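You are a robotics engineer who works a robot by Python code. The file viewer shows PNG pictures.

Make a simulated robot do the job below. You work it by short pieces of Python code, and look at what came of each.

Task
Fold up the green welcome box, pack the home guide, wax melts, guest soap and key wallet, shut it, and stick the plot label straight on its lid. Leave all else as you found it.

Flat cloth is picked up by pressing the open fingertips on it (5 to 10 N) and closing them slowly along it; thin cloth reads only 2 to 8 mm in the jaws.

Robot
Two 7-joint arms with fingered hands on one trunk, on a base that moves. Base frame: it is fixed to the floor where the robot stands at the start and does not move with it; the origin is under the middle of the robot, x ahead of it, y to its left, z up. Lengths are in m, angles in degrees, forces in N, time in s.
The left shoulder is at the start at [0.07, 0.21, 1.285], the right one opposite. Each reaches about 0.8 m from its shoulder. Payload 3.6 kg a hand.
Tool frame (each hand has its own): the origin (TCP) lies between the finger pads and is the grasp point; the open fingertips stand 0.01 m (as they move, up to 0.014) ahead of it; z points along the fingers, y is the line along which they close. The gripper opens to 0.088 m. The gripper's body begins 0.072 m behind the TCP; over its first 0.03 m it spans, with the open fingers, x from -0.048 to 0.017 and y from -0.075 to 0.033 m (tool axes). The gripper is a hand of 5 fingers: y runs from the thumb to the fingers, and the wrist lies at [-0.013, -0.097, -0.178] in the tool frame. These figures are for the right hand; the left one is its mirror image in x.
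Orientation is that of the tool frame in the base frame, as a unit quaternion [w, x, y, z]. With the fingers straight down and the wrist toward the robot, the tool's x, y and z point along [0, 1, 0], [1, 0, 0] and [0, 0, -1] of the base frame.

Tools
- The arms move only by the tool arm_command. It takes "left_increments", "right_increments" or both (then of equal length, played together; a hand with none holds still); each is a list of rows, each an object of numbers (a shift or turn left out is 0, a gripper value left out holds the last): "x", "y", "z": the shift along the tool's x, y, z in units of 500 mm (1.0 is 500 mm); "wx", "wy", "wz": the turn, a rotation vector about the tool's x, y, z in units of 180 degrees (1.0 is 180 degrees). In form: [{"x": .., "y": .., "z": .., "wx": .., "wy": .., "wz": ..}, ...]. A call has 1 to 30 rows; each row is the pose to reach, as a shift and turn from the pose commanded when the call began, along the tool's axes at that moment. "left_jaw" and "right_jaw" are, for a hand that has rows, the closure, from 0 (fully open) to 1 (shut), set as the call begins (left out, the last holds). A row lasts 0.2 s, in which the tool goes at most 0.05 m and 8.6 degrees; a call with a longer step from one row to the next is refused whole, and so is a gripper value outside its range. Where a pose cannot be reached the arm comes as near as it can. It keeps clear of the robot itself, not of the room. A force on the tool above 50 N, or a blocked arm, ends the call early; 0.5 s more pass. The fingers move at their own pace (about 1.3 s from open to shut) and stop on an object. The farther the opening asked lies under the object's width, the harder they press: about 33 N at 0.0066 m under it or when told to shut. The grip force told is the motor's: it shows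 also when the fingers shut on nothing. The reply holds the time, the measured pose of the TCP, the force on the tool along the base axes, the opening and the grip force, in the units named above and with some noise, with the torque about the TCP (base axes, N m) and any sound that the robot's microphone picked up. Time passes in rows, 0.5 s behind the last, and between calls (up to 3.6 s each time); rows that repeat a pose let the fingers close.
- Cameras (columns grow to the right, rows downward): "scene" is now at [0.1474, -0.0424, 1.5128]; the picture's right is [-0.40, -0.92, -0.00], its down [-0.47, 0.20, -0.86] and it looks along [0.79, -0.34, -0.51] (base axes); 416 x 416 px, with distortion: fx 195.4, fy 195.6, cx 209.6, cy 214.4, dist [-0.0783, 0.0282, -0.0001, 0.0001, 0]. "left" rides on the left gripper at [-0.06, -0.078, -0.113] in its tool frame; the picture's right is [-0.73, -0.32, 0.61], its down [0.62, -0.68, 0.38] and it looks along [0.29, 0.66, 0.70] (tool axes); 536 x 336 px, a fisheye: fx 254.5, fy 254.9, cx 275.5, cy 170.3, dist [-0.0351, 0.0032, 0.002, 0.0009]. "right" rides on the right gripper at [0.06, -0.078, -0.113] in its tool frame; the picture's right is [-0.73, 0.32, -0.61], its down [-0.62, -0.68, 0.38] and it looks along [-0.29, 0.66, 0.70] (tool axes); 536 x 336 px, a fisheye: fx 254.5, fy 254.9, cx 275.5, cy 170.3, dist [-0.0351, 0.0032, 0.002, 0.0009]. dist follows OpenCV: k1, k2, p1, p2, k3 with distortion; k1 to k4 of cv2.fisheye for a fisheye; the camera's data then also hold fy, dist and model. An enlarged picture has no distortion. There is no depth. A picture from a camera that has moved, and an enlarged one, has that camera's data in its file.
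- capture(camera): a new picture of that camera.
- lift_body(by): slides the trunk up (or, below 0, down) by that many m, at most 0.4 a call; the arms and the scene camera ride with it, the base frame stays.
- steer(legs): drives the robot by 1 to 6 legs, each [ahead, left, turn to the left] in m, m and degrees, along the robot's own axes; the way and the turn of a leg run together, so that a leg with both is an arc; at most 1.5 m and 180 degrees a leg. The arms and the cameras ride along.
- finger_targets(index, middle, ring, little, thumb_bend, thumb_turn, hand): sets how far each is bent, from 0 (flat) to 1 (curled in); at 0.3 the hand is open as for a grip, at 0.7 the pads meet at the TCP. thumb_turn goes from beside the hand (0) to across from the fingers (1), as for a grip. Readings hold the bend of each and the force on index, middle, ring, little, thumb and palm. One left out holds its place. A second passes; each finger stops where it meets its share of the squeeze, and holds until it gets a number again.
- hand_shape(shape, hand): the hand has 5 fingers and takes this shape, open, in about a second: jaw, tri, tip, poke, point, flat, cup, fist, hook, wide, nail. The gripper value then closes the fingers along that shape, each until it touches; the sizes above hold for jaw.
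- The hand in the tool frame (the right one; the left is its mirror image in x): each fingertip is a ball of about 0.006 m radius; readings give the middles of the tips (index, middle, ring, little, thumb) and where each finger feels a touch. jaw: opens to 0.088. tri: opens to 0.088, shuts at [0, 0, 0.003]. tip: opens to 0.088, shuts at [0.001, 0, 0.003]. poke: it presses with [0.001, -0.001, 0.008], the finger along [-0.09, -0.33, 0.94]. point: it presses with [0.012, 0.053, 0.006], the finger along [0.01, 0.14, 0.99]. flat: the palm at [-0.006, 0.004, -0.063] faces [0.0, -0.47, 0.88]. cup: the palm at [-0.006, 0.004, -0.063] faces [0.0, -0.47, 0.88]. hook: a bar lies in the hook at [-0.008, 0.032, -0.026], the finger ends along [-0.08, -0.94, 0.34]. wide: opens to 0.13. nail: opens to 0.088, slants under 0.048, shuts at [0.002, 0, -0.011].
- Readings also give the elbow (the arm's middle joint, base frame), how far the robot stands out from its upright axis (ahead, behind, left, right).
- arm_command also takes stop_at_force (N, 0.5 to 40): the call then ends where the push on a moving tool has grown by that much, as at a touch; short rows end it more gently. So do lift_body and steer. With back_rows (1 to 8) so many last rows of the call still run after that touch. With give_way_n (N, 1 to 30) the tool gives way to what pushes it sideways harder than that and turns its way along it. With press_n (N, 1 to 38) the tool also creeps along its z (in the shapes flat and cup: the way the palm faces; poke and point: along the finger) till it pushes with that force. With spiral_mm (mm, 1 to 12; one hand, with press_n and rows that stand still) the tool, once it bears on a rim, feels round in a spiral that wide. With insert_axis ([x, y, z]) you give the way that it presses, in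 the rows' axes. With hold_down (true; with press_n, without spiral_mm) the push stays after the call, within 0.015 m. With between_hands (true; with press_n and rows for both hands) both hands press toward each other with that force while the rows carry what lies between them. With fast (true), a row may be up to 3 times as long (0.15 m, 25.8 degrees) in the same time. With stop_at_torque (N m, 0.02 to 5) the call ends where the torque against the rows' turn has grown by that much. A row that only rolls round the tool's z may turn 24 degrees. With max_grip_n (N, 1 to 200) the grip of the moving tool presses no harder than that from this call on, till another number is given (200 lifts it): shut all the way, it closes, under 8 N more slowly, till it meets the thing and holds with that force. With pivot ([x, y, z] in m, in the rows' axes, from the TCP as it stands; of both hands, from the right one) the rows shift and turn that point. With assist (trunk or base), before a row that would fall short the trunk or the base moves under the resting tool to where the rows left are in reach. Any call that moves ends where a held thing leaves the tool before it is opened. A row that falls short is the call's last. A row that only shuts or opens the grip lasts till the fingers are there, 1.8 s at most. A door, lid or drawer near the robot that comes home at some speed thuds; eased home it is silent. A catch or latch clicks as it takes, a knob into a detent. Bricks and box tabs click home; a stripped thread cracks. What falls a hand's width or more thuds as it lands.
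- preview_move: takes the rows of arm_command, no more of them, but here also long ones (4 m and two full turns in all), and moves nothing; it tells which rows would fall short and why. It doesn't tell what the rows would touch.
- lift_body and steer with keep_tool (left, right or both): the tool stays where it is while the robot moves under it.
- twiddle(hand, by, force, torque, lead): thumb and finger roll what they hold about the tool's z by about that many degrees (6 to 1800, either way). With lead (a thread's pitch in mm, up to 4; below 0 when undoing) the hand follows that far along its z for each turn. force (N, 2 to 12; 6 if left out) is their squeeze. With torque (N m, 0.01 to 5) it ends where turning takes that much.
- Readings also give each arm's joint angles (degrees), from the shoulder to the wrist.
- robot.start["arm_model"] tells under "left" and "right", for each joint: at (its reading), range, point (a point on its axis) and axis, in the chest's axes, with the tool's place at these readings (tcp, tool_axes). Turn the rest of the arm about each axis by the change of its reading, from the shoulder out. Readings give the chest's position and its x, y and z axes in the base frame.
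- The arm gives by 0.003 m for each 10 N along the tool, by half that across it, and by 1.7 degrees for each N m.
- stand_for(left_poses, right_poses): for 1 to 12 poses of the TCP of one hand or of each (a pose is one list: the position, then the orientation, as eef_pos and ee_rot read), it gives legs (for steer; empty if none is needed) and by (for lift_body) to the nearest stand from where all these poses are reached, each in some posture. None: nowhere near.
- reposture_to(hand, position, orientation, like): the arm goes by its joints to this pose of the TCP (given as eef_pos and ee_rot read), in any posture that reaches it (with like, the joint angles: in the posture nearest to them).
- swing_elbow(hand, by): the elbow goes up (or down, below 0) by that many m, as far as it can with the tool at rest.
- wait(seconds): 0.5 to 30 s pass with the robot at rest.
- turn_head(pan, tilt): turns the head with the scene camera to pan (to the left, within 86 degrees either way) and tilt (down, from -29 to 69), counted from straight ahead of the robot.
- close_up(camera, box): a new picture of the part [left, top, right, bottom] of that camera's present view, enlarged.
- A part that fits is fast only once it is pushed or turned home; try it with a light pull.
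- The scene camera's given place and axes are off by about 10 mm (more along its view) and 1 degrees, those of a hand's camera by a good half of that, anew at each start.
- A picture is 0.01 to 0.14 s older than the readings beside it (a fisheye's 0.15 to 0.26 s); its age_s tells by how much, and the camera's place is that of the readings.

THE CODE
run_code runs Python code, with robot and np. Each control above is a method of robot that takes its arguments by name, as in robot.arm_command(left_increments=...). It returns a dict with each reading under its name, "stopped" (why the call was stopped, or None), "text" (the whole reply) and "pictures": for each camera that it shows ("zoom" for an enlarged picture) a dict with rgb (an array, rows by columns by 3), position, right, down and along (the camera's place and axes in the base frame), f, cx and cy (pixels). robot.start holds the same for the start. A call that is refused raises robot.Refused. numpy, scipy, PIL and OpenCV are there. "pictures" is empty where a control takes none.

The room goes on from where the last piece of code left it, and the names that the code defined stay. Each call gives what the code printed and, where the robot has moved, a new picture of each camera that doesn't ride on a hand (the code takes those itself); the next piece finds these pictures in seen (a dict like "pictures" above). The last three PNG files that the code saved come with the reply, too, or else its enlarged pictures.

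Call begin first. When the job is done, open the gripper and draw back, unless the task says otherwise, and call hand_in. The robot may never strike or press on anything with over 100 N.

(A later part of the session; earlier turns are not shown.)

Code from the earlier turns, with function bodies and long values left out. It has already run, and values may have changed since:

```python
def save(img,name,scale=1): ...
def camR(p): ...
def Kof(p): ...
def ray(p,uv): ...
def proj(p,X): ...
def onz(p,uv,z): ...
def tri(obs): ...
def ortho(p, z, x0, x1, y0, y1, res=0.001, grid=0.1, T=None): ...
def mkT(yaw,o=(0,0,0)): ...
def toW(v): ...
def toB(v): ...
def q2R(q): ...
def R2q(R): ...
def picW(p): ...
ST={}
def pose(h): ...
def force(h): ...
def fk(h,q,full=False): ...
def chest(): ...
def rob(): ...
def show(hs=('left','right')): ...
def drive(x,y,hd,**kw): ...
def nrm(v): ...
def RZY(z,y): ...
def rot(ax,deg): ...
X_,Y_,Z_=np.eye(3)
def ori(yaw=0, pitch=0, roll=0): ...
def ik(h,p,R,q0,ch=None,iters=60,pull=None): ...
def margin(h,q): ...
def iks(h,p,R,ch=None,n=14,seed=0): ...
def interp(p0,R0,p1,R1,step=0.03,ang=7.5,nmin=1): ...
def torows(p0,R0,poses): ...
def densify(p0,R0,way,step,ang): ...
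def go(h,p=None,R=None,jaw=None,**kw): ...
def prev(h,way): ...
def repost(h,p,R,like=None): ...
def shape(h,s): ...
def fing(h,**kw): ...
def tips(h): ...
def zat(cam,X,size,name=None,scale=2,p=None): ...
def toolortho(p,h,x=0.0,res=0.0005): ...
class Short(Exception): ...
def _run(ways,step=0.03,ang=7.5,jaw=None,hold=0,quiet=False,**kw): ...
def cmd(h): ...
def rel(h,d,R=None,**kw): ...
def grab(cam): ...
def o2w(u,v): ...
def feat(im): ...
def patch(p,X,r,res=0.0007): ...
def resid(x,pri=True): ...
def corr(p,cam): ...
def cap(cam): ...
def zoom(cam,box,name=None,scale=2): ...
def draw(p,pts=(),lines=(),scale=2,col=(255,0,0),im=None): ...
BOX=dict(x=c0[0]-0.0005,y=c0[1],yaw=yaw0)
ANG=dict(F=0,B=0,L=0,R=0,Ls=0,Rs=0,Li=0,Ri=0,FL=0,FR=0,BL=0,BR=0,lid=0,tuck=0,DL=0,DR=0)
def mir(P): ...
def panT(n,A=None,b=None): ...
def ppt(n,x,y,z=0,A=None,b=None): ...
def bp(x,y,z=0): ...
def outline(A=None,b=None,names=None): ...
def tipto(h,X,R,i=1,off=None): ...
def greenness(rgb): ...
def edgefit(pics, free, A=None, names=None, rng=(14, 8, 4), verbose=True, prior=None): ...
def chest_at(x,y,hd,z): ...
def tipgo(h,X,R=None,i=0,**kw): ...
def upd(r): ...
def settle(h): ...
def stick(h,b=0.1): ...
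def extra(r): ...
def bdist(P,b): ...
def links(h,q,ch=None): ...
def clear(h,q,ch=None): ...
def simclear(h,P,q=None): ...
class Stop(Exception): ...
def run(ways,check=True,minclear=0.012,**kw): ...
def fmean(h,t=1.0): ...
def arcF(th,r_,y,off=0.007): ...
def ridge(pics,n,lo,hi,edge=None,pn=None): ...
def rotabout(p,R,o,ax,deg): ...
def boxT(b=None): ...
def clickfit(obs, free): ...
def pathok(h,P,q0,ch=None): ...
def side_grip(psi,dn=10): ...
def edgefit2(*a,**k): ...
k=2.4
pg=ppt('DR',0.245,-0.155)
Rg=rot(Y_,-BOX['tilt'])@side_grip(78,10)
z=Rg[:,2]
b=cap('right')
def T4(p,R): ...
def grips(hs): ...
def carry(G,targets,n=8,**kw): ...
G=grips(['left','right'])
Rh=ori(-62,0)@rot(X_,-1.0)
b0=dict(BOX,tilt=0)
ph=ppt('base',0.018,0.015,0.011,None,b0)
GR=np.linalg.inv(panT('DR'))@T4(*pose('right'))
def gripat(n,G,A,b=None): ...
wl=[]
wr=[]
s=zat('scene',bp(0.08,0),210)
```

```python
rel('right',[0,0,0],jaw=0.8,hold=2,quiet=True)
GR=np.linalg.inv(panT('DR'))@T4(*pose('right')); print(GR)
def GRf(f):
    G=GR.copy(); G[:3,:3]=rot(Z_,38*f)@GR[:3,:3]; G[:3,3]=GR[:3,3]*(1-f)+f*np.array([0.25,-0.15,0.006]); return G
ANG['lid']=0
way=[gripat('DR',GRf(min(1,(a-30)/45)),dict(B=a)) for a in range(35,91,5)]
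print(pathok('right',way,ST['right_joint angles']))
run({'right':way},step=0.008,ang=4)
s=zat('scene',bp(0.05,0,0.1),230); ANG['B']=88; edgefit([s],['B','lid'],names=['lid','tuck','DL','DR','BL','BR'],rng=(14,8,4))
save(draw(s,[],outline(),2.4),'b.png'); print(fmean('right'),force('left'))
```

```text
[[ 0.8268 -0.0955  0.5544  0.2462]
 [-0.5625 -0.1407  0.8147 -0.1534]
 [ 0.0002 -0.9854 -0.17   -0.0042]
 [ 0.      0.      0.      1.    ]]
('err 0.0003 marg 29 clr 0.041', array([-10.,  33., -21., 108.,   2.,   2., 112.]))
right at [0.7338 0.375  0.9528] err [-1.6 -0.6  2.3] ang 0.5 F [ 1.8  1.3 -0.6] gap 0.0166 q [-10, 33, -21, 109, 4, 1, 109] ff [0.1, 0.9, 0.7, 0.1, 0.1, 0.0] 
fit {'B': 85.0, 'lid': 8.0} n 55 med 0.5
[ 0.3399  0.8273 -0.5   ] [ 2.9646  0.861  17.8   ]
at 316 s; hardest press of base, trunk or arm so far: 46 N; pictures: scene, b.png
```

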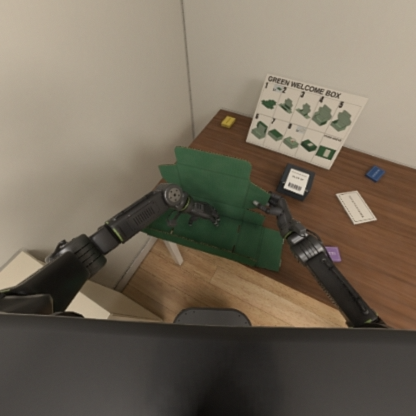

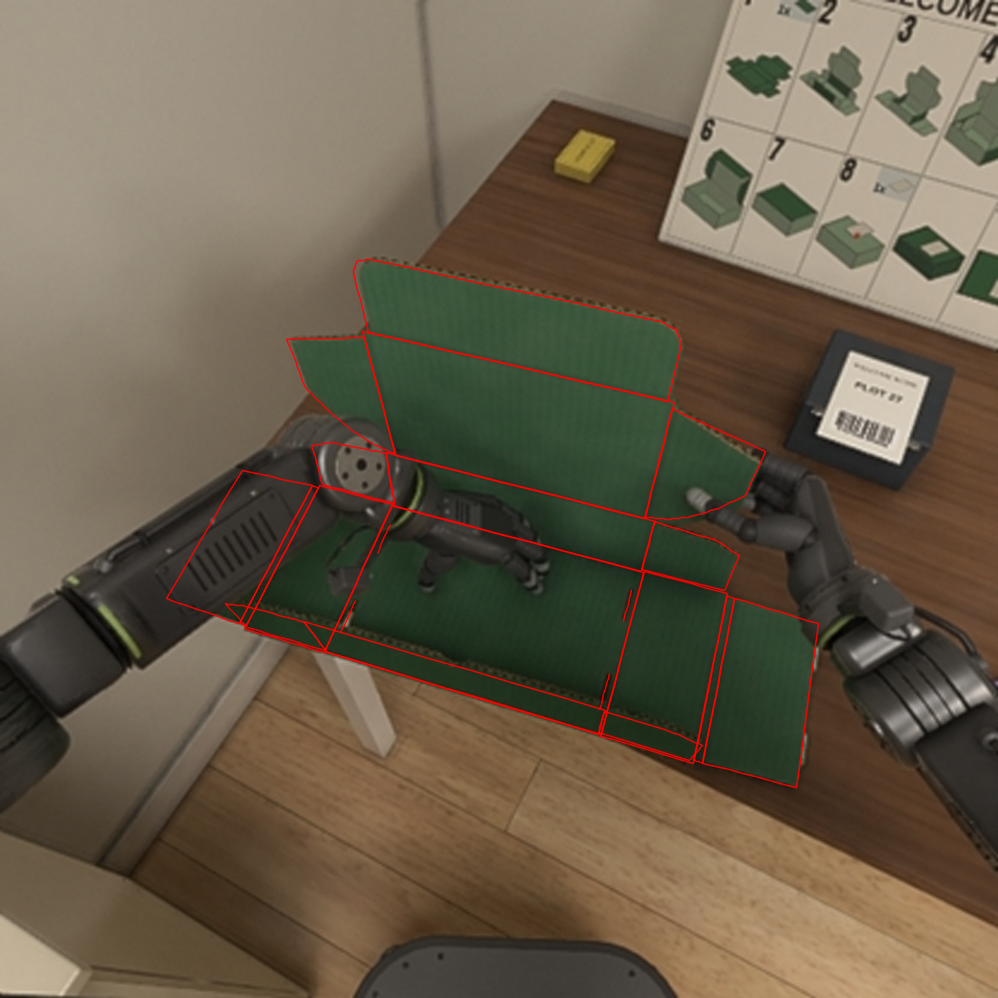

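```python
ANG['lid']=0
run({'right':[gripat('DR',GRf(1),dict(B=a)) for a in (80,70,58)]},step=0.01,ang=4)
rel('left',[0,0,0.12],step=0.015,quiet=True)
shape('left','poke'); settle('left')
s=zat('scene',bp(0.05,0,0.1),230); ANG['B']=56; edgefit([s],['B','lid'],names=['lid','tuck','DL','DR','BL','BR'],rng=(14,8,4))
Rh=ori(8,5); ph=bp(-0.012,-0.015,0.011)
run({'left':[(ph+[0,0,0.11],Rh),(ph+[0,0,0.012],Rh)]},step=0.015)
r=go('left',ph-[0,0,0.02],None,step=0.003,stop_at_force=3)
def tooldir(h,v): return [float(a) for a in cmd(h)[1].T@nrm(v)]
def press(h,n,v=(0,0,-1),hold=5,**kw):
    return rel(h,[0,0,0],press_n=n,hold=hold,hold_down=True,insert_axis=tooldir(h,v),**kw)
press('left',15)
s=zat('scene',bp(0.05,0,0.1),230); save(draw(s,[],outline(),2.4),'b.png')
```

```text
right at [0.8232 0.3898 0.9307] err [-1.4 -1.1  2.7] ang 0.2 F [ 0.6 -0.   0. ] gap 0.0172 q [26, 50, -53, 96, 36, -13, 128] ff [0.0, 0.1, 0.0, 0.0, 0.1, 0.0] 
fit {'B': 66.0, 'lid': -14.4} n 63 med 0.5
left at [0.6259 0.4946 0.8037] err [-1.   0.6 -0.8] ang 0.3 F [-0.2  0.1 -0.4] gap 0.0 q [9, 20, -50, 105, -6, -61, 40] ff [0.0, 0.0, 0.1, 0.0, 0.0, 0.0] 
  > ["stopped in row 7 (left hand): the force on the tool changed by as much as was asked; the commanded pose now lies on the row's line, as far along as the tool got"]
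left at [0.6278 0.4944 0.7928] err [ 1.   0.3 20.3] ang 0.3 F [-0.1  0.  -0.6] gap 0.0 q [8, 20, -49, 103, -7, -59, 40] ff [0.0, 0.1, 0.0, 0.0, 0.1, 0.0] STOP
left at [0.6284 0.4945 0.7924] err [ 0.6  0.1 -0.4] ang 0.6 F [-0.3  1.6 16.2] gap 0.0 q [8, 19, -49, 102, -7, -58, 40] ff [16.5, 0.0, 0.0, 0.0, 0.0, 0.0]
at 334 s; hardest press of base, trunk or arm so far: 46 N; pictures: scene, b.png
```

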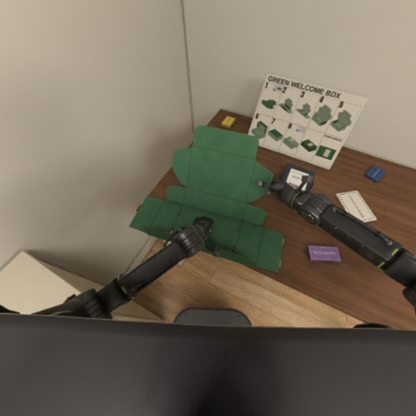

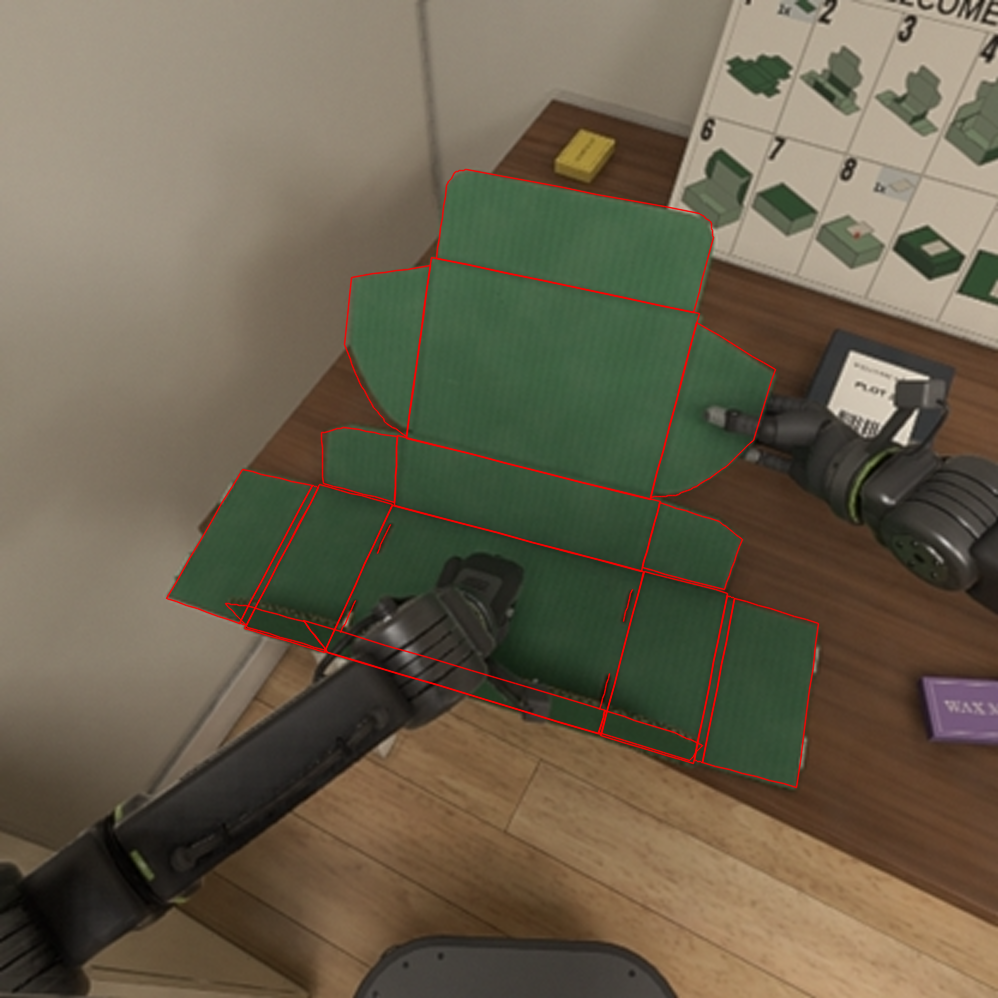

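```python
ANG['lid']=0
def GRf2(a):
    G=GRf(1); f=np.clip((a-85)/35,0,1); G[:3,:3]=rot(Z_,10*f)@G[:3,:3]; return G
way=[gripat('DR',GRf2(a),dict(B=a)) for a in list(range(62,123,5))]
print(pathok('right',way,ST['right_joint angles']))
run({'right':way},step=0.008,ang=4)
b=cap('right'); s=zat('scene',bp(0.0,0,0.1),230)
save(draw(b,[],outline(dict(B=115,lid=8)),2),'a.png'); print(force('left'))
run({'right':[gripat('DR',GRf2(a),dict(B=a)) for a in (115,105,95,88)]},step=0.01,ang=4)
rel('right',[0,0,0],jaw=0.3,hold=4,quiet=True)
b=cap('right'); s=zat('scene',bp(0.0,0,0.1),230)
ANG['B']=88; edgefit([s,b],['B','lid'],names=['lid','tuck','DL','DR','BL','BR'],rng=(14,8,4))
save(draw(b,[],outline(),2),'b.png');save(draw(s,[],outline(),2.4),'c.png')
```

```text
('err 0.0001 marg 35 clr 0.051', array([-25.,  14., -10., 103., -20.,  33.,  86.]))
right at [0.6476 0.3605 0.9233] err [-0.5 -0.1  1.7] ang 0.3 F [0.7 1.  1.9] gap 0.0173 q [-26, 15, -10, 103, -18, 33, 85] ff [0.4, 0.6, 0.1, 0.0, 0.0, 0.0] 
[-4.8645 -0.6606 13.6   ]
right at [0.7411 0.3764 0.9512] err [-0.1 -0.3  0.6] ang 0.5 F [ 0.2  0.1 -0.8] gap 0.0167 q [-9, 34, -22, 109, 1, -1, 114] ff [0.0, 0.2, 0.0, 0.1, 0.0, 0.1] 
fit {'B': 80.9, 'lid': 2.1} n 134 med 0.74
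at 348 s; hardest press of base, trunk or arm so far: 46 N; pictures: scene, a.png, b.png, c.png
```

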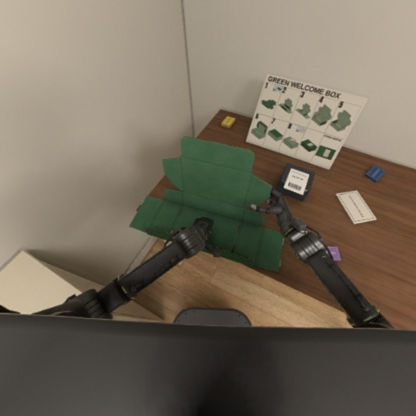

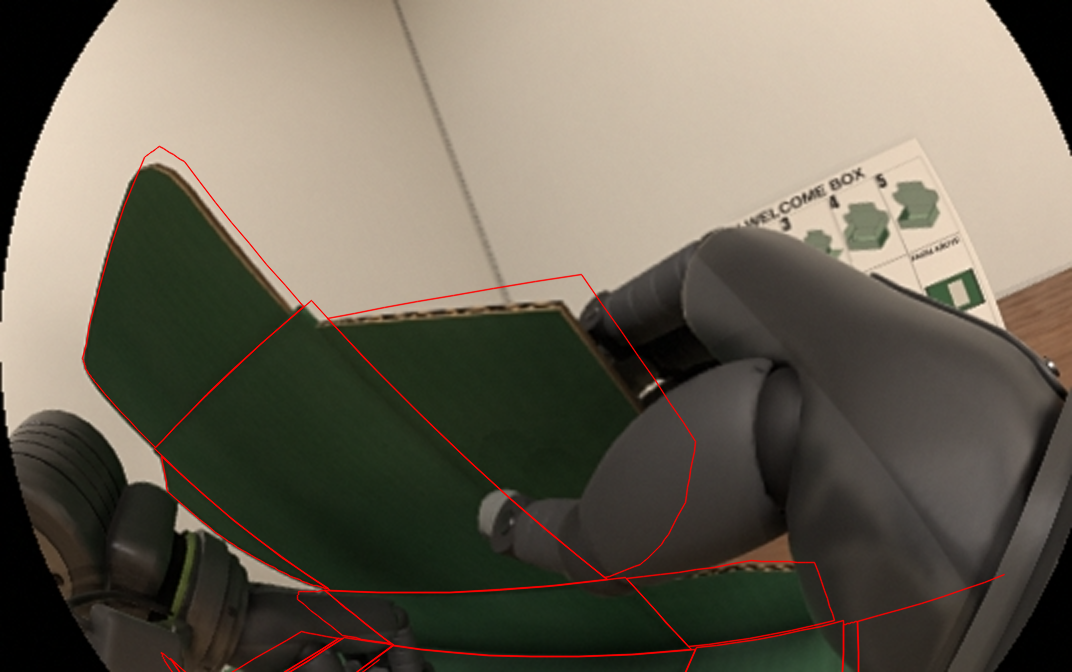

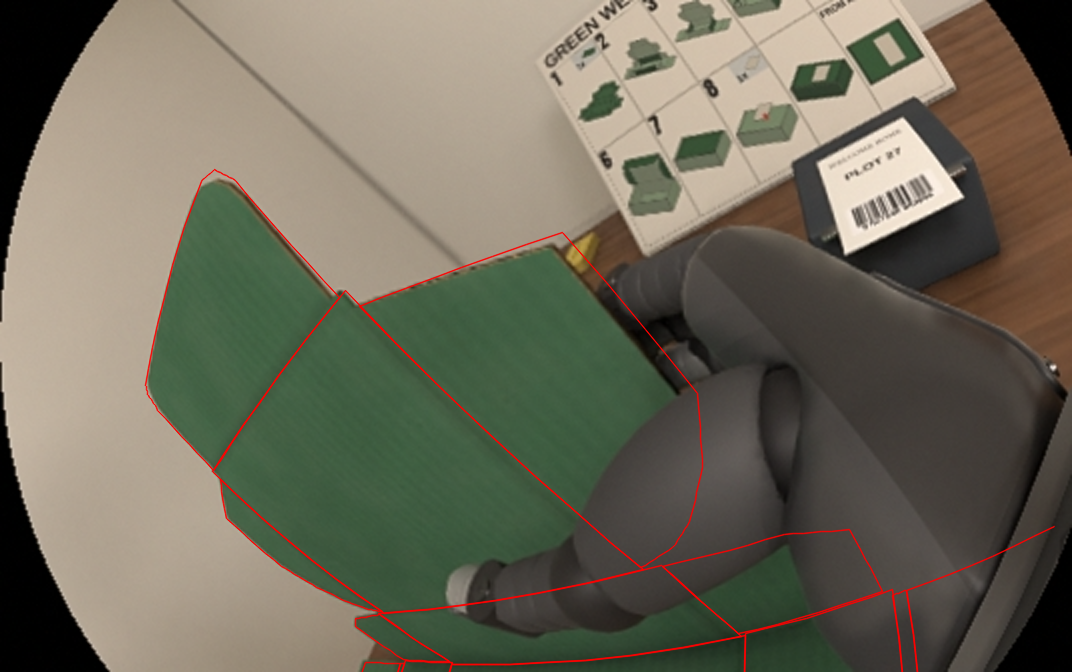

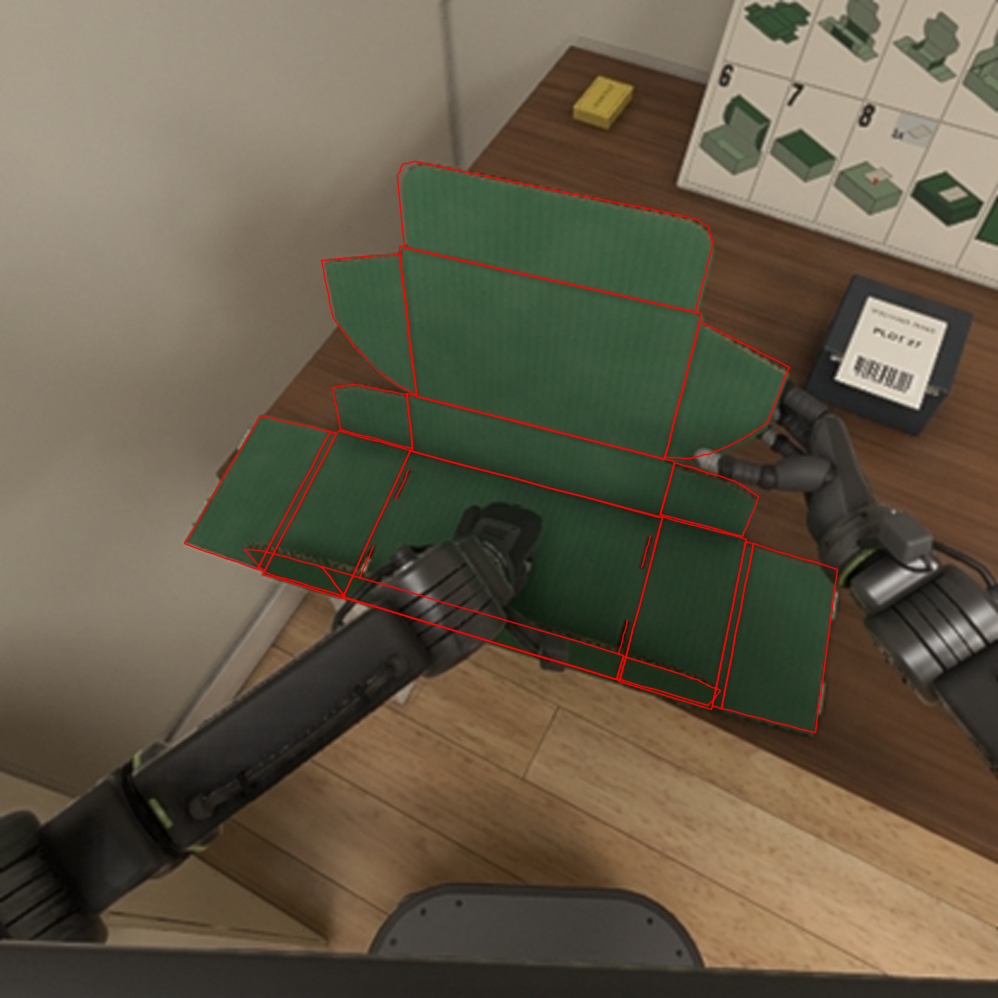

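```python
ANG['lid']=0
def GRf3(a,back=0):
    G=GRf2(a); G[:3,3]=[0.228,-0.14,0.006]; return G
go('right',*gripat('DR',GRf3(85),dict(B=85)),step=0.008,quiet=True)
rel('right',[0,0,0],jaw=0.8,hold=3,quiet=True)
way=[gripat('DR',GRf3(a),dict(B=a)) for a in list(range(90,130,3))]
run({'right':way},step=0.008,ang=4)
b=cap('right'); print(force('left'))
ANG['B']=122;ANG['lid']=6
save(draw(b,[],outline(),2),'a.png')
ANG['lid']=0
run({'right':[gripat('DR',GRf3(a),dict(B=a)) for a in (120,112,104)]},step=0.01,ang=4,quiet=True)
rel('right',[0,0,0],jaw=0.1,hold=5,quiet=True)
run({'right':[gripat('DR',GRf3(a),dict(B=a)) for a in (97,90)]},step=0.01,ang=4)
b=cap('right'); s=zat('scene',bp(0.0,0,0.1),230)
ANG['B']=88; edgefit([s,b],['B','lid'],names=['lid','tuck','DL','DR','BL','BR'],rng=(14,8,4)); ridge([s],'B',70,110,edge=[(0.158,-0.126),(0.154,-0.177),(0.142,-0.2)],pn='BR'); ridge([s],'F',70,110)
save(draw(b,[],outline(),2),'b.png')
```

```text
Traceback (most recent call last):
  File "code50", line 8, in <module>
    run({'right':way},step=0.008,ang=4)
    ~~~^^^^^^^^^^^^^^^^^^^^^^^^^^^^^^^^
  File "code26", line 26, in run
    if b[0]<minclear: raise Short('clearance %s %s'%(h,b))
                      ^^^^^^^^^^^^^^^^^^^^^^^^^^^^^^^^^^^^
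Short: clearance right (0.009001704349272763, 'fore', 'table')
at 354 s; hardest press of base, trunk or arm so far: 46 N; pictures: scene
```

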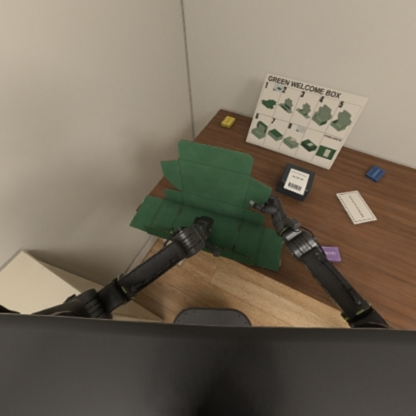

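```python
def GRf3(a):
    G=GRf(1); f=np.clip((a-85)/40,0,1); G[:3,:3]=rot(Y_,10*f)@rot(Z_,18*f)@G[:3,:3]; G[:3,3]=[0.228,-0.14,0.006]; return G
way=[gripat('DR',GRf3(a),dict(B=a)) for a in list(range(90,130,3))]
print(pathok('right',way,ST['right_joint angles']))
run({'right':way},step=0.008,ang=4)
b=cap('right'); print(force('left'))
save(draw(b,[],outline(dict(B=122,lid=6)),2),'a.png')
run({'right':[gripat('DR',GRf3(a),dict(B=a)) for a in (120,112,104)]},step=0.01,ang=4,quiet=True)
rel('right',[0,0,0],jaw=0.1,hold=5,quiet=True)
run({'right':[gripat('DR',GRf3(a),dict(B=a)) for a in (97,90)]},step=0.01,ang=4)
b=cap('right'); s=zat('scene',bp(0.0,0,0.1),230)
ANG['B']=88; edgefit([s,b],['B','lid'],names=['lid','tuck','DL','DR','BL','BR'],rng=(14,8,4)); ridge([s],'B',70,110,edge=[(0.158,-0.126),(0.154,-0.177),(0.142,-0.2)],pn='BR'); ridge([s],'F',70,110)
save(draw(b,[],outline(),2),'b.png')
```

```text
('err 0.0004 marg 34 clr 0.053', array([-27.,  11., -11., 103., -22.,  26.,  81.]))
right at [0.6427 0.3701 0.892 ] err [-1.2 -0.   0. ] ang 0.2 F [1.3 0.7 1.3] gap 0.0164 q [-27, 11, -10, 103, -23, 26, 82] ff [0.0, 0.1, 1.3, 0.3, 0.0, 0.1] 
[-2.6904  0.0417 15.    ]
right at [0.7355 0.3845 0.9265] err [ 1.8 -1.  -2. ] ang 0.3 F [-0.8  0.6  0.8] gap 0.0807 q [-8, 31, -23, 104, -1, 1, 112] ff [0.0, 0.0, 0.1, 0.0, 0.0, 0.0] 
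fit {'B': 85.0, 'lid': 7.1} n 131 med 1.77
B 91.5 score 0.061
F 88.5 score 0.030
at 364 s; hardest press of base, trunk or arm so far: 46 N; pictures: scene, a.png, b.png
```

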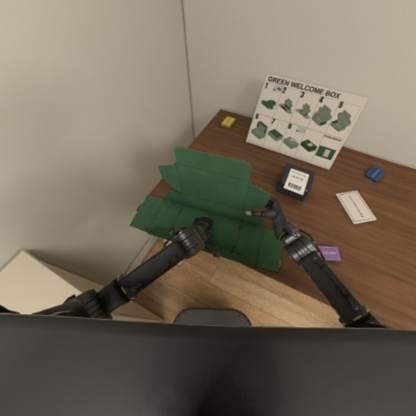

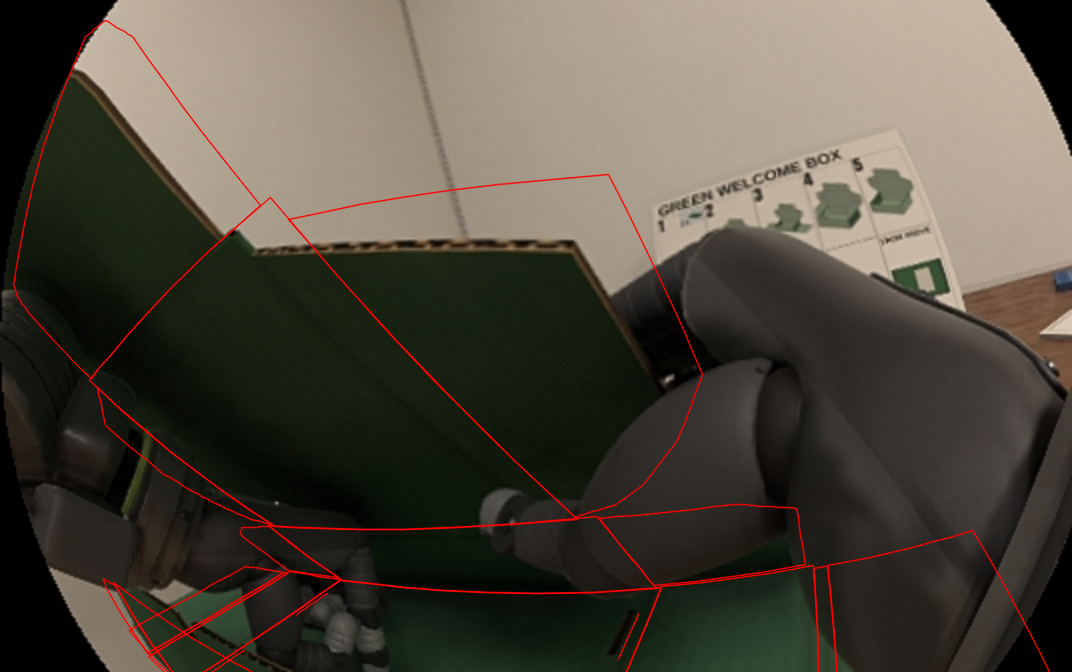

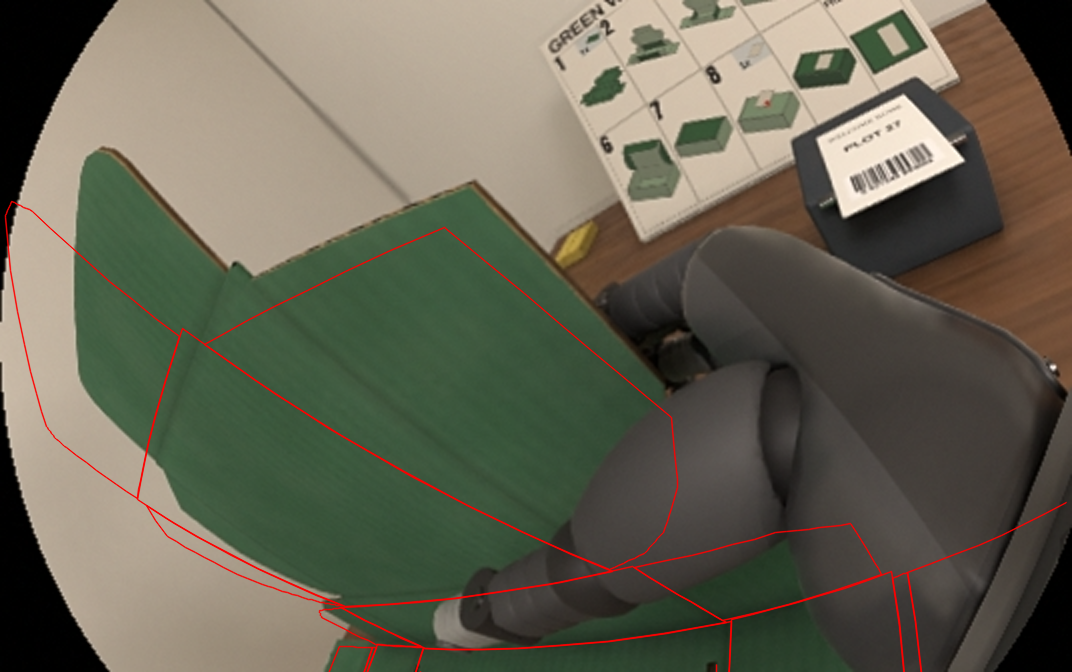

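```python
p0,R0_=cmd('right')
run({'right':[(p0-0.07*R0_[:,2],R0_),([0.70,0.22,0.95],RZY(rot(Z_,70)@rot(Y_,45)@X_,rot(Z_,70)@(X_-Y_))),([0.64,0.20,0.92],ori(55,20))]},step=0.02)
tipR=stick('right',0.1)
b=cap('right'); s=zat('scene',bp(0.0,0,0.1),230)
ANG.update(B=90,lid=0,F=88); edgefit([s],['x','y','yaw'],names=['L','R','Li','Ri','Ls','Rs'],rng=(8,4)); edgefit([s,b],['B','lid'],names=['lid','tuck','DL','DR','BL','BR'],rng=(10,6,3)); ridge([s,b],'B',70,110,edge=[(0.158,-0.126),(0.154,-0.177),(0.142,-0.2)],pn='BR'); ridge([s,b],'F',70,110,edge=[(-0.158,-0.126),(-0.154,-0.177),(-0.142,-0.2)],pn='FR')
save(draw(b,[],outline(),2),'b.png')
```

```text
right at [0.6412 0.2005 0.9196] err [ 1.2  0.5 -0.4] ang 0.5 F [-0.  -0.1  0.1] gap 0.0807 q [-66, 76, 13, 138, -29, -18, 82] ff [0.0, 0.0, 0.0, 0.1, 0.0, 0.0] 
fit {'x': 633.7, 'y': 509.8, 'yaw': 9.2} n 65 med 0.05
fit {'B': 91.4, 'lid': -0.4} n 119 med 0.48
B 86.5 score 0.150
F 88.5 score 0.172
at 376 s; hardest press of base, trunk or arm so far: 46 N; pictures: scene, b.png
```

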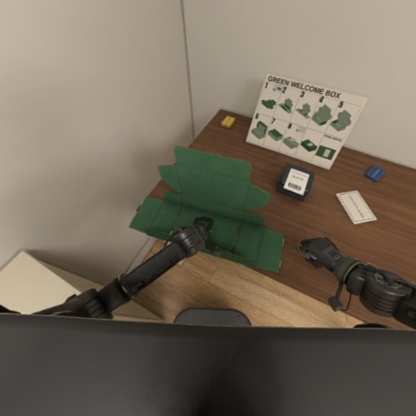

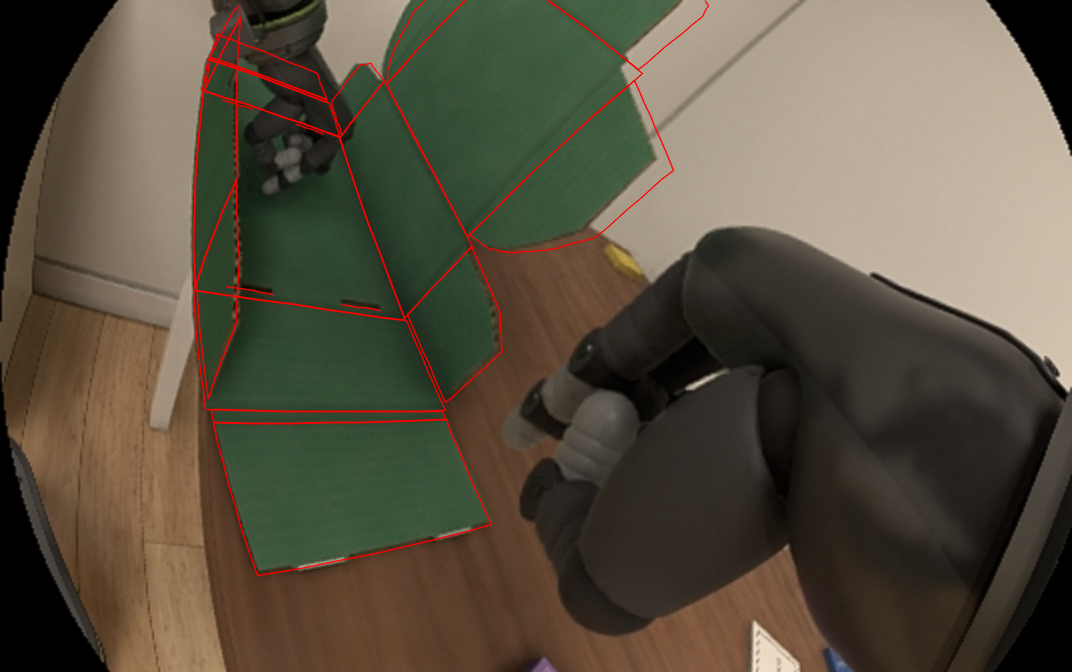

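```python
ANG.update(B=86.5,lid=6)
print(tipR,ST['right_bend'],ST['right_finger forces'],ST.get('right_touch'))
fing('right',index=0.1); print(ST['right_bend']); settle('right'); print(ST['right_bend'],ST['right_fingertips'][0], force('left'))
```

```text
[0.0044 0.0119 0.006 ] [0.59, 0.93, 0.95, 0.96, 1.0, 1.0] [0.0, 0.0, 0.0, 0.1, 0.2, 0.0] None
[0.6, 0.93, 0.95, 0.96, 1.0, 1.0]
[0.59, 0.93, 0.95, 0.96, 1.0, 1.0] [0.0037, 0.0121, 0.006] [ 0.8017  1.3628 15.9   ]
at 381 s; hardest press of base, trunk or arm so far: 46 N; pictures: scene
```

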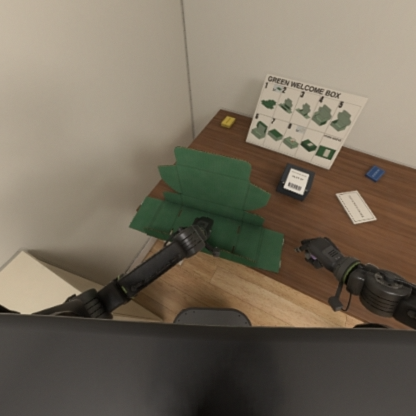

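```python
def stick(h,b=0.1):
    shape(h,'jaw'); rel(h,[0,0,0],jaw=0,max_grip_n=200,hold=1,quiet=True,check=False); settle(h)
    fing(h,index=b,middle=0.93,ring=0.95,little=0.96); settle(h); fing(h,thumb_bend=1,thumb_turn=1); settle(h)
    print(ST[h+'_bend'],ST[h+'_fingertips']); return np.array(ST[h+'_fingertips'][0])
tipR=stick('right',0.1)
```

```text
[0.1, 0.93, 0.95, 0.96, 1.0, 0.93] [[0.0077, 0.0717, -0.0108], [-0.0076, -0.011, -0.0381], [-0.0209, -0.0122, -0.0448], [-0.029, -0.0111, -0.0516], [0.0087, 0.0314, -0.0291]]
at 390 s; hardest press of base, trunk or arm so far: 46 N; pictures: scene
```

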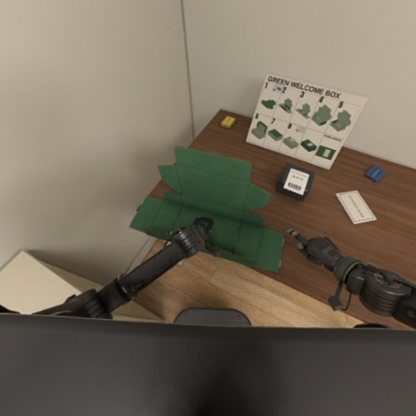

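```python
def earway(h,n,angs,y0,y1,pt=20,hgt=0.045,r_=0.055,off=0.008):
    sx=-1 if n[0]=='F' else 1; sy=1 if n[1]=='L' else -1; way=[]
    for a in angs:
        R=ori(BOX['yaw']-sy*(y0+(y1-y0)*np.clip(a/120,0,1)),pt)
        way.append((tipto(h,ppt(n,sx*(0.081+hgt),sy*(0.1235+r_),-off,{n:a}),R,0),R))
    return way
w=earway('right','FR',[-25],50,85)
run({'right':[(w[0][0]+[-0.02,-0.02,0.07],w[0][1]),w[0]]},step=0.015)
w=earway('right','FR',range(-10,127,8),50,85); print(pathok('right',w,ST['right_joint angles']))
run({'right':w},step=0.008)
b=cap('right'); save(draw(b,[],outline(dict(FR=122)),2),'a.png')
run({'right':earway('right','FR',[110,95,80,65],85,85)},step=0.01)
b=cap('right'); s=zat('scene',bp(0.0,-0.08,0.04),110); ridge([s,b],'FR',50,120)
save(draw(s,[],outline(),2),'b.png')
```

```text
right at [0.5219 0.2675 0.7899] err [-1.8  2.2 -1.1] ang 0.2 F [-0.5  0.5 -0.4] gap 0.03 q [-37, 46, -33, 122, -44, -16, 62] ff [0.0, 0.0, 0.0, 0.0, 0.0, 0.0] 
('err 0.0002 marg 23 clr 0.050', array([ 42.,  55., -96., 100., -22.,   7.,  65.]))
right at [0.6269 0.3457 0.7928] err [-2.2  0.5 -0.3] ang 1.4 F [ -8.8 -10.7   0.3] gap 0.03 q [42, 55, -96, 101, -20, 7, 62] ff [12.6, 0.0, 0.1, 0.1, 0.0, 0.0] 
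right at [0.6365 0.2946 0.7912] err [ 0.2  5.9 -2.2] ang 0.4 F [0.2 0.1 0.2] gap 0.0395 q [35, 62, -89, 101, -18, 14, 58] ff [0.1, 0.0, 0.1, 0.0, 0.0, 0.0] 
FR 103.0 score 0.026
at 404 s; hardest press of base, trunk or arm so far: 46 N; pictures: scene, a.png, b.png
```

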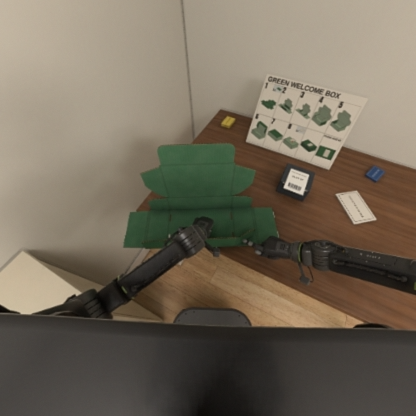

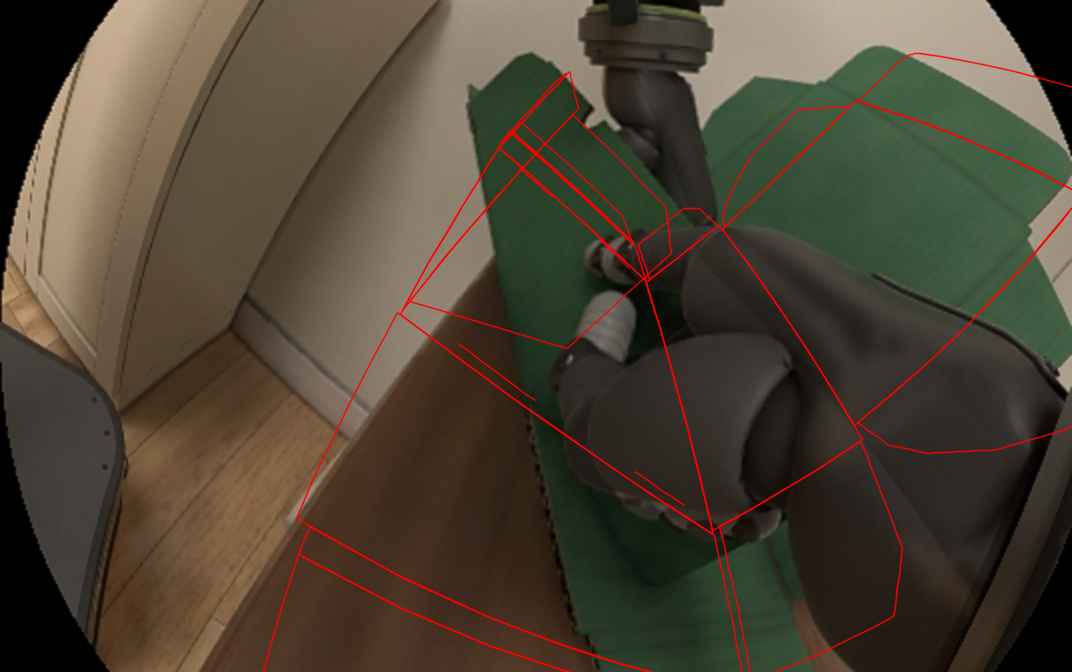

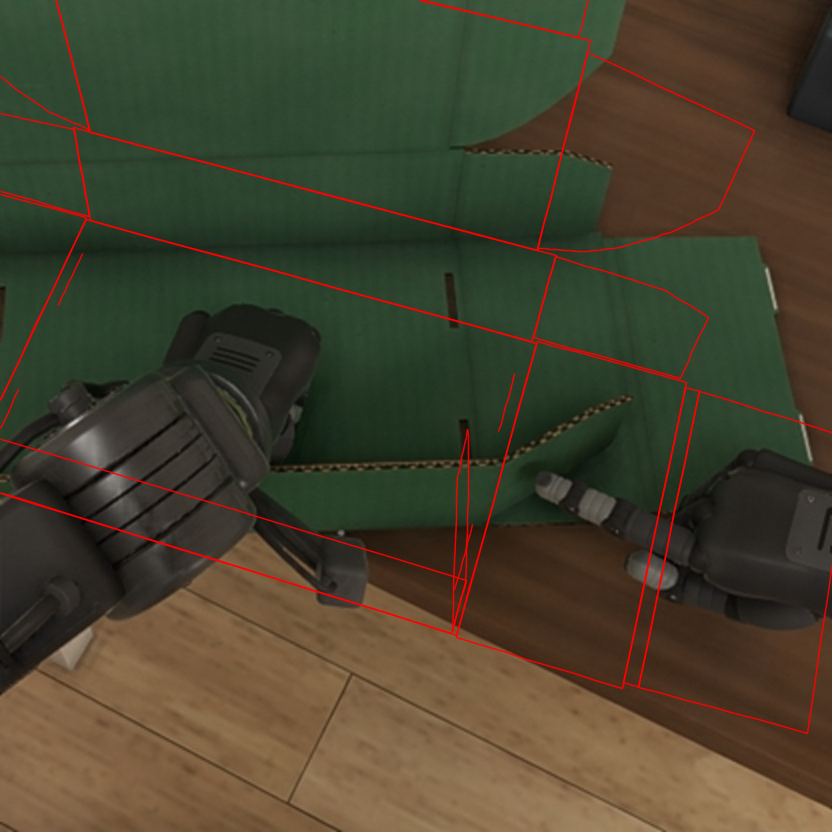

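```python
print(force('left'),pose('left')[0])
rel('right',[-0.03,-0.03,0.0],step=0.012,quiet=True); rel('right',[0,-0.03,0.09],step=0.02,quiet=True)
BOX.update(yaw=29,x=0.63,y=0.51); ANG.update(FR=30)
s=zat('scene',bp(0.0,0,0.08),230); b=cap('right')
SIDE=['L','R','Li','Ri','Ls','Rs']
edgefit([s],['x','y','yaw'],names=SIDE,rng=(20,14,8,4))
ridge([s],'F',70,120); ridge([s,b],'FR',0,90); ridge([s,b],'B',70,110,edge=[(0.158,-0.126),(0.154,-0.177),(0.142,-0.2)],pn='BR')
save(draw(s,[],outline(),2.4),'b.png')
```

```text
[ 0.5852  1.3067 16.9   ] [0.628  0.4952 0.7905]
fit {'x': 641.8, 'y': 531.4, 'yaw': 29.0} n 65 med 0.05
F 88.0 score 0.041
FR 31.0 score 0.044
B 82.5 score 0.080
at 407 s; hardest press of base, trunk or arm so far: 46 N; pictures: scene, b.png
```

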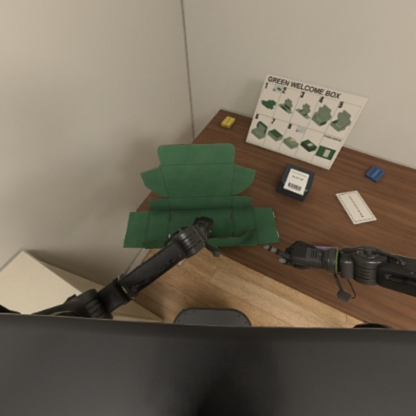

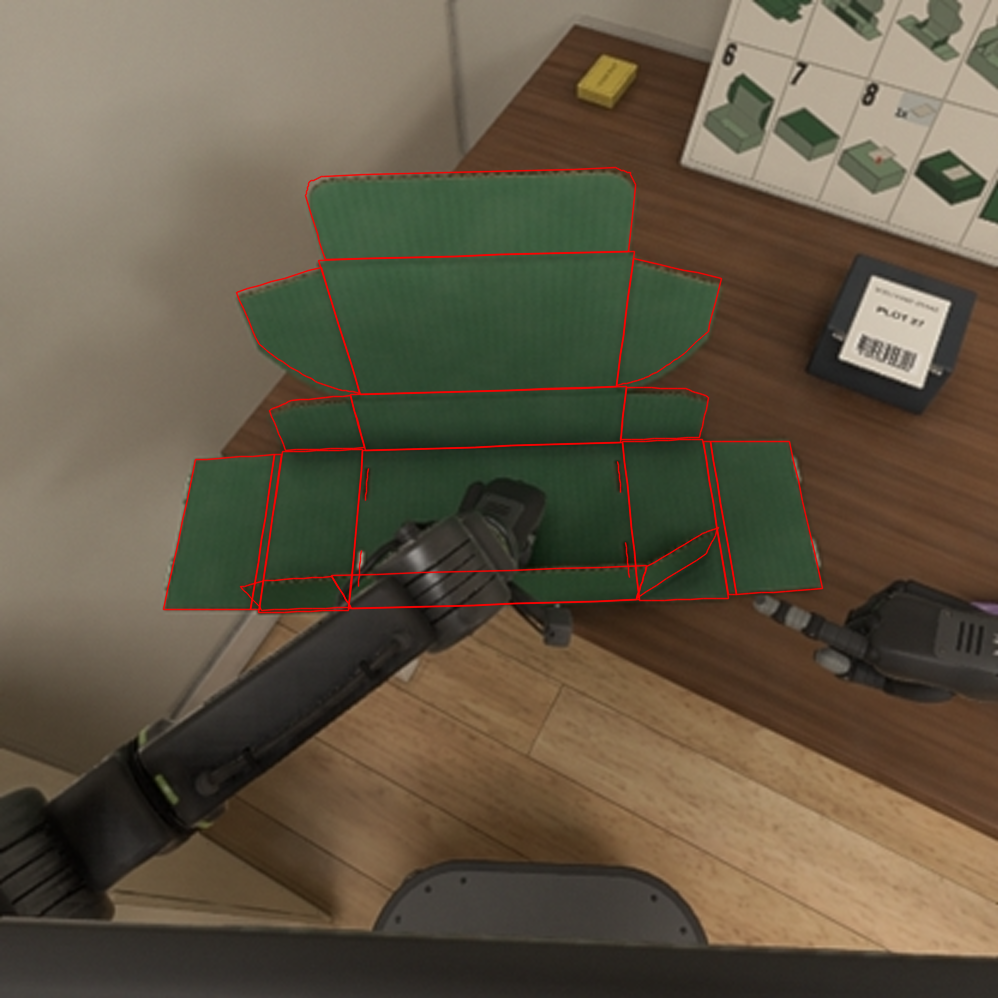

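```python
rel('left',[0,0,0.11],step=0.015,quiet=True)
go('left',[0.56,0.70,0.95],ori(-15,20),step=0.025)
shape('left','jaw'); shape('right','jaw'); settle('right')
Rg=ori(29,2); pg=ppt('F',-0.136,-0.024,0.004,dict(F=90))
run({'right':[([0.62,0.36,0.94],ori(50,12)),(pg+[0,0,0.07],Rg)]},jaw={'right':0.5},step=0.02)
go('right',pg,Rg,step=0.01)
rel('right',[0,0,0],jaw=1,max_grip_n=20,hold=4)
s=zat('scene',bp(0.0,0,0.08),230); edgefit([s],['x','y','yaw'],names=SIDE,rng=(14,8,4))
G=grips(['right'])
carry(G,[dict(x=0.648,y=0.49,yaw=0)],n=24)
s=zat('scene',bp(0.0,0,0.08),230); edgefit([s],['x','y','yaw'],names=SIDE,rng=(20,14,8,4))
save(draw(s,[],outline(),2.4),'b.png')
```

```text
left at [0.5579 0.702  0.9429] err [-2.1  2.  -7.1] ang 0.5 F [-0.1 -0.1 -0.1] gap 0.0 q [13, 74, -40, 117, 70, -18, -7] ff [0.0, 0.0, 0.0, 0.0, 0.0, 0.1] 
right at [0.5854 0.4697 0.9041] err [-0.6 -3.4 -2.4] ang 0.2 F [0.1 0.8 0.9] gap 0.0433 q [87, 8, -126, 120, 32, -81, 128] ff [0.0, 0.0, 0.0, 0.0, 0.0, 0.0] 
right at [0.5859 0.4711 0.8364] err [-0.1 -2.  -0.1] ang 0.2 F [0.2 0.3 0.6] gap 0.0433 q [79, 5, -132, 110, 25, -77, 130] ff [0.0, 0.0, 0.0, 0.1, 0.1, 0.0] 
right at [0.5855 0.471  0.8348] err [-0.4 -0.1 -1.6] ang 0.2 F [-0.3  0.4 -0.4] gap 0.0 q [79, 5, -132, 110, 24, -77, 130] ff [10.8, 4.7, 3.0, 0.5, 18.9, 0.0] 
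fit {'x': 645.1, 'y': 528.4, 'yaw': 25.8} n 49 med 0.05
right at [0.5698 0.4637 0.8343] err [ 0.5 -0.5 -0.5] ang 0.4 F [-0.1  0.9  1.6] gap 0.0 q [86, -12, -139, 105, 49, -81, 158] ff [10.4, 4.2, 3.9, 2.3, 20.4, 0.0] 
fit {'x': 649.3, 'y': 497.2, 'yaw': 4.9} n 64 med 0.08
at 432 s; hardest press of base, trunk or arm so far: 46 N; pictures: scene, b.png
```

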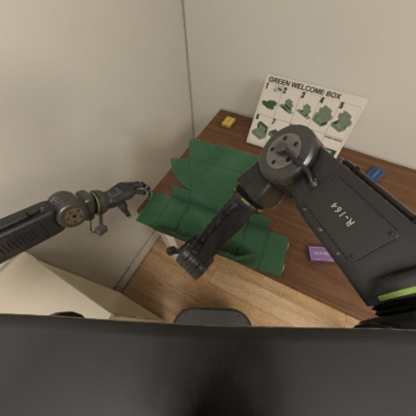

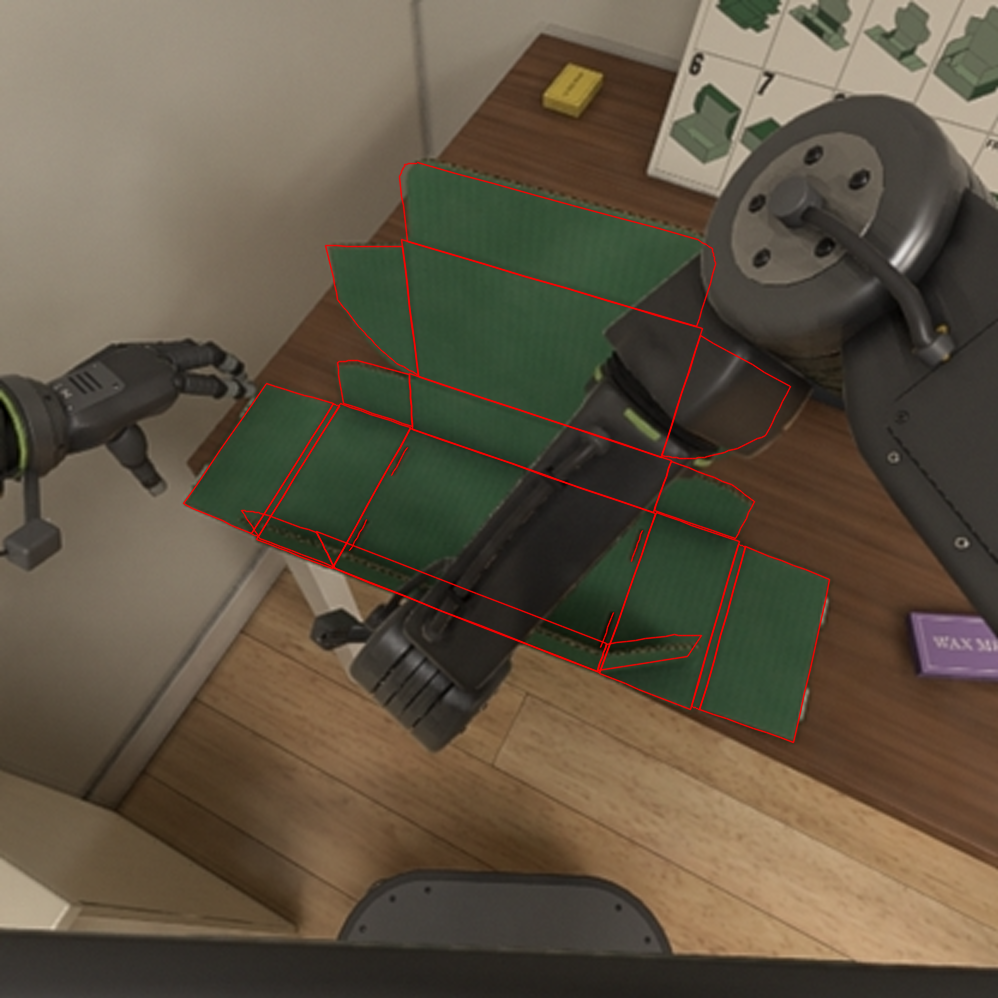

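```python
rel('right',[0,0,0],jaw=0.55,hold=3,quiet=True)
run({'right':[(cmd('right')[0]+[0,0,0.06],ori(5,6)),([0.58,0.36,0.93],ori(40,15)),([0.60,0.22,0.92],ori(60,20))]},step=0.02)
tipR=stick('right',0.1)
def fitall(pics=None,free=('x','y','yaw')):
    s=zat('scene',bp(0.0,0,0.08),230); edgefit([s],list(free),names=SIDE,rng=(14,8,4)); return s
s=fitall()
def holdbase(h,x,y,yawrel,n=20,via=0.12,pitch=0):
    Rh=ori(BOX['yaw']+yawrel,pitch)@rot(X_,-1.2); ph=bp(x,y,0.011)
    run({h:[(ph+[0,0,via],Rh),(ph+[0,0,0.014],Rh)]},step=0.018,jaw={h:0},max_grip_n=200)
    go(h,ph-[0,0,0.02],None,step=0.003,stop_at_force=3,quiet=True)
    press(h,n,hold=6); print(ST.get(h+'_touch'))
holdbase('left',-0.005,0.025,-75)
s=fitall(); b=cap('right'); ridge([s,b],'FR',0,90); ridge([s],'F',70,120)
save(draw(b,[],outline(),2),'a.png')
```

```text
Traceback (most recent call last):
  File "code58", line 3, in <module>
    run({'right':[(cmd('right')[0]+[0,0,0.06],ori(5,6)),([0.58,0.36,0.93],ori(40,15)),([0.60,0.22,0.92],ori(60,20))]},step=0.02)
    ~~~^^^^^^^^^^^^^^^^^^^^^^^^^^^^^^^^^^^^^^^^^^^^^^^^^^^^^^^^^^^^^^^^^^^^^^^^^^^^^^^^^^^^^^^^^^^^^^^^^^^^^^^^^^^^^^^^^^^^^^^^^
  File "code26", line 24, in run
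    if 'every row is in reach' not in t: raise Short(t.split('\n')[0])
                                         ^^^^^^^^^^^^^^^^^^^^^^^^^^^^^
Short: right hand would fall short: row 4, 5, 6, 7, 8 (row 4: joint 3, 6 at its end (1 is at the shoulder); short by 0.025 m and 8.0 degrees; another posture of the arm reaches the last pose; with assist the robot looks for a place from which the rows are in reach)
at 436 s; hardest press of base, trunk or arm so far: 46 N; pictures: scene
```

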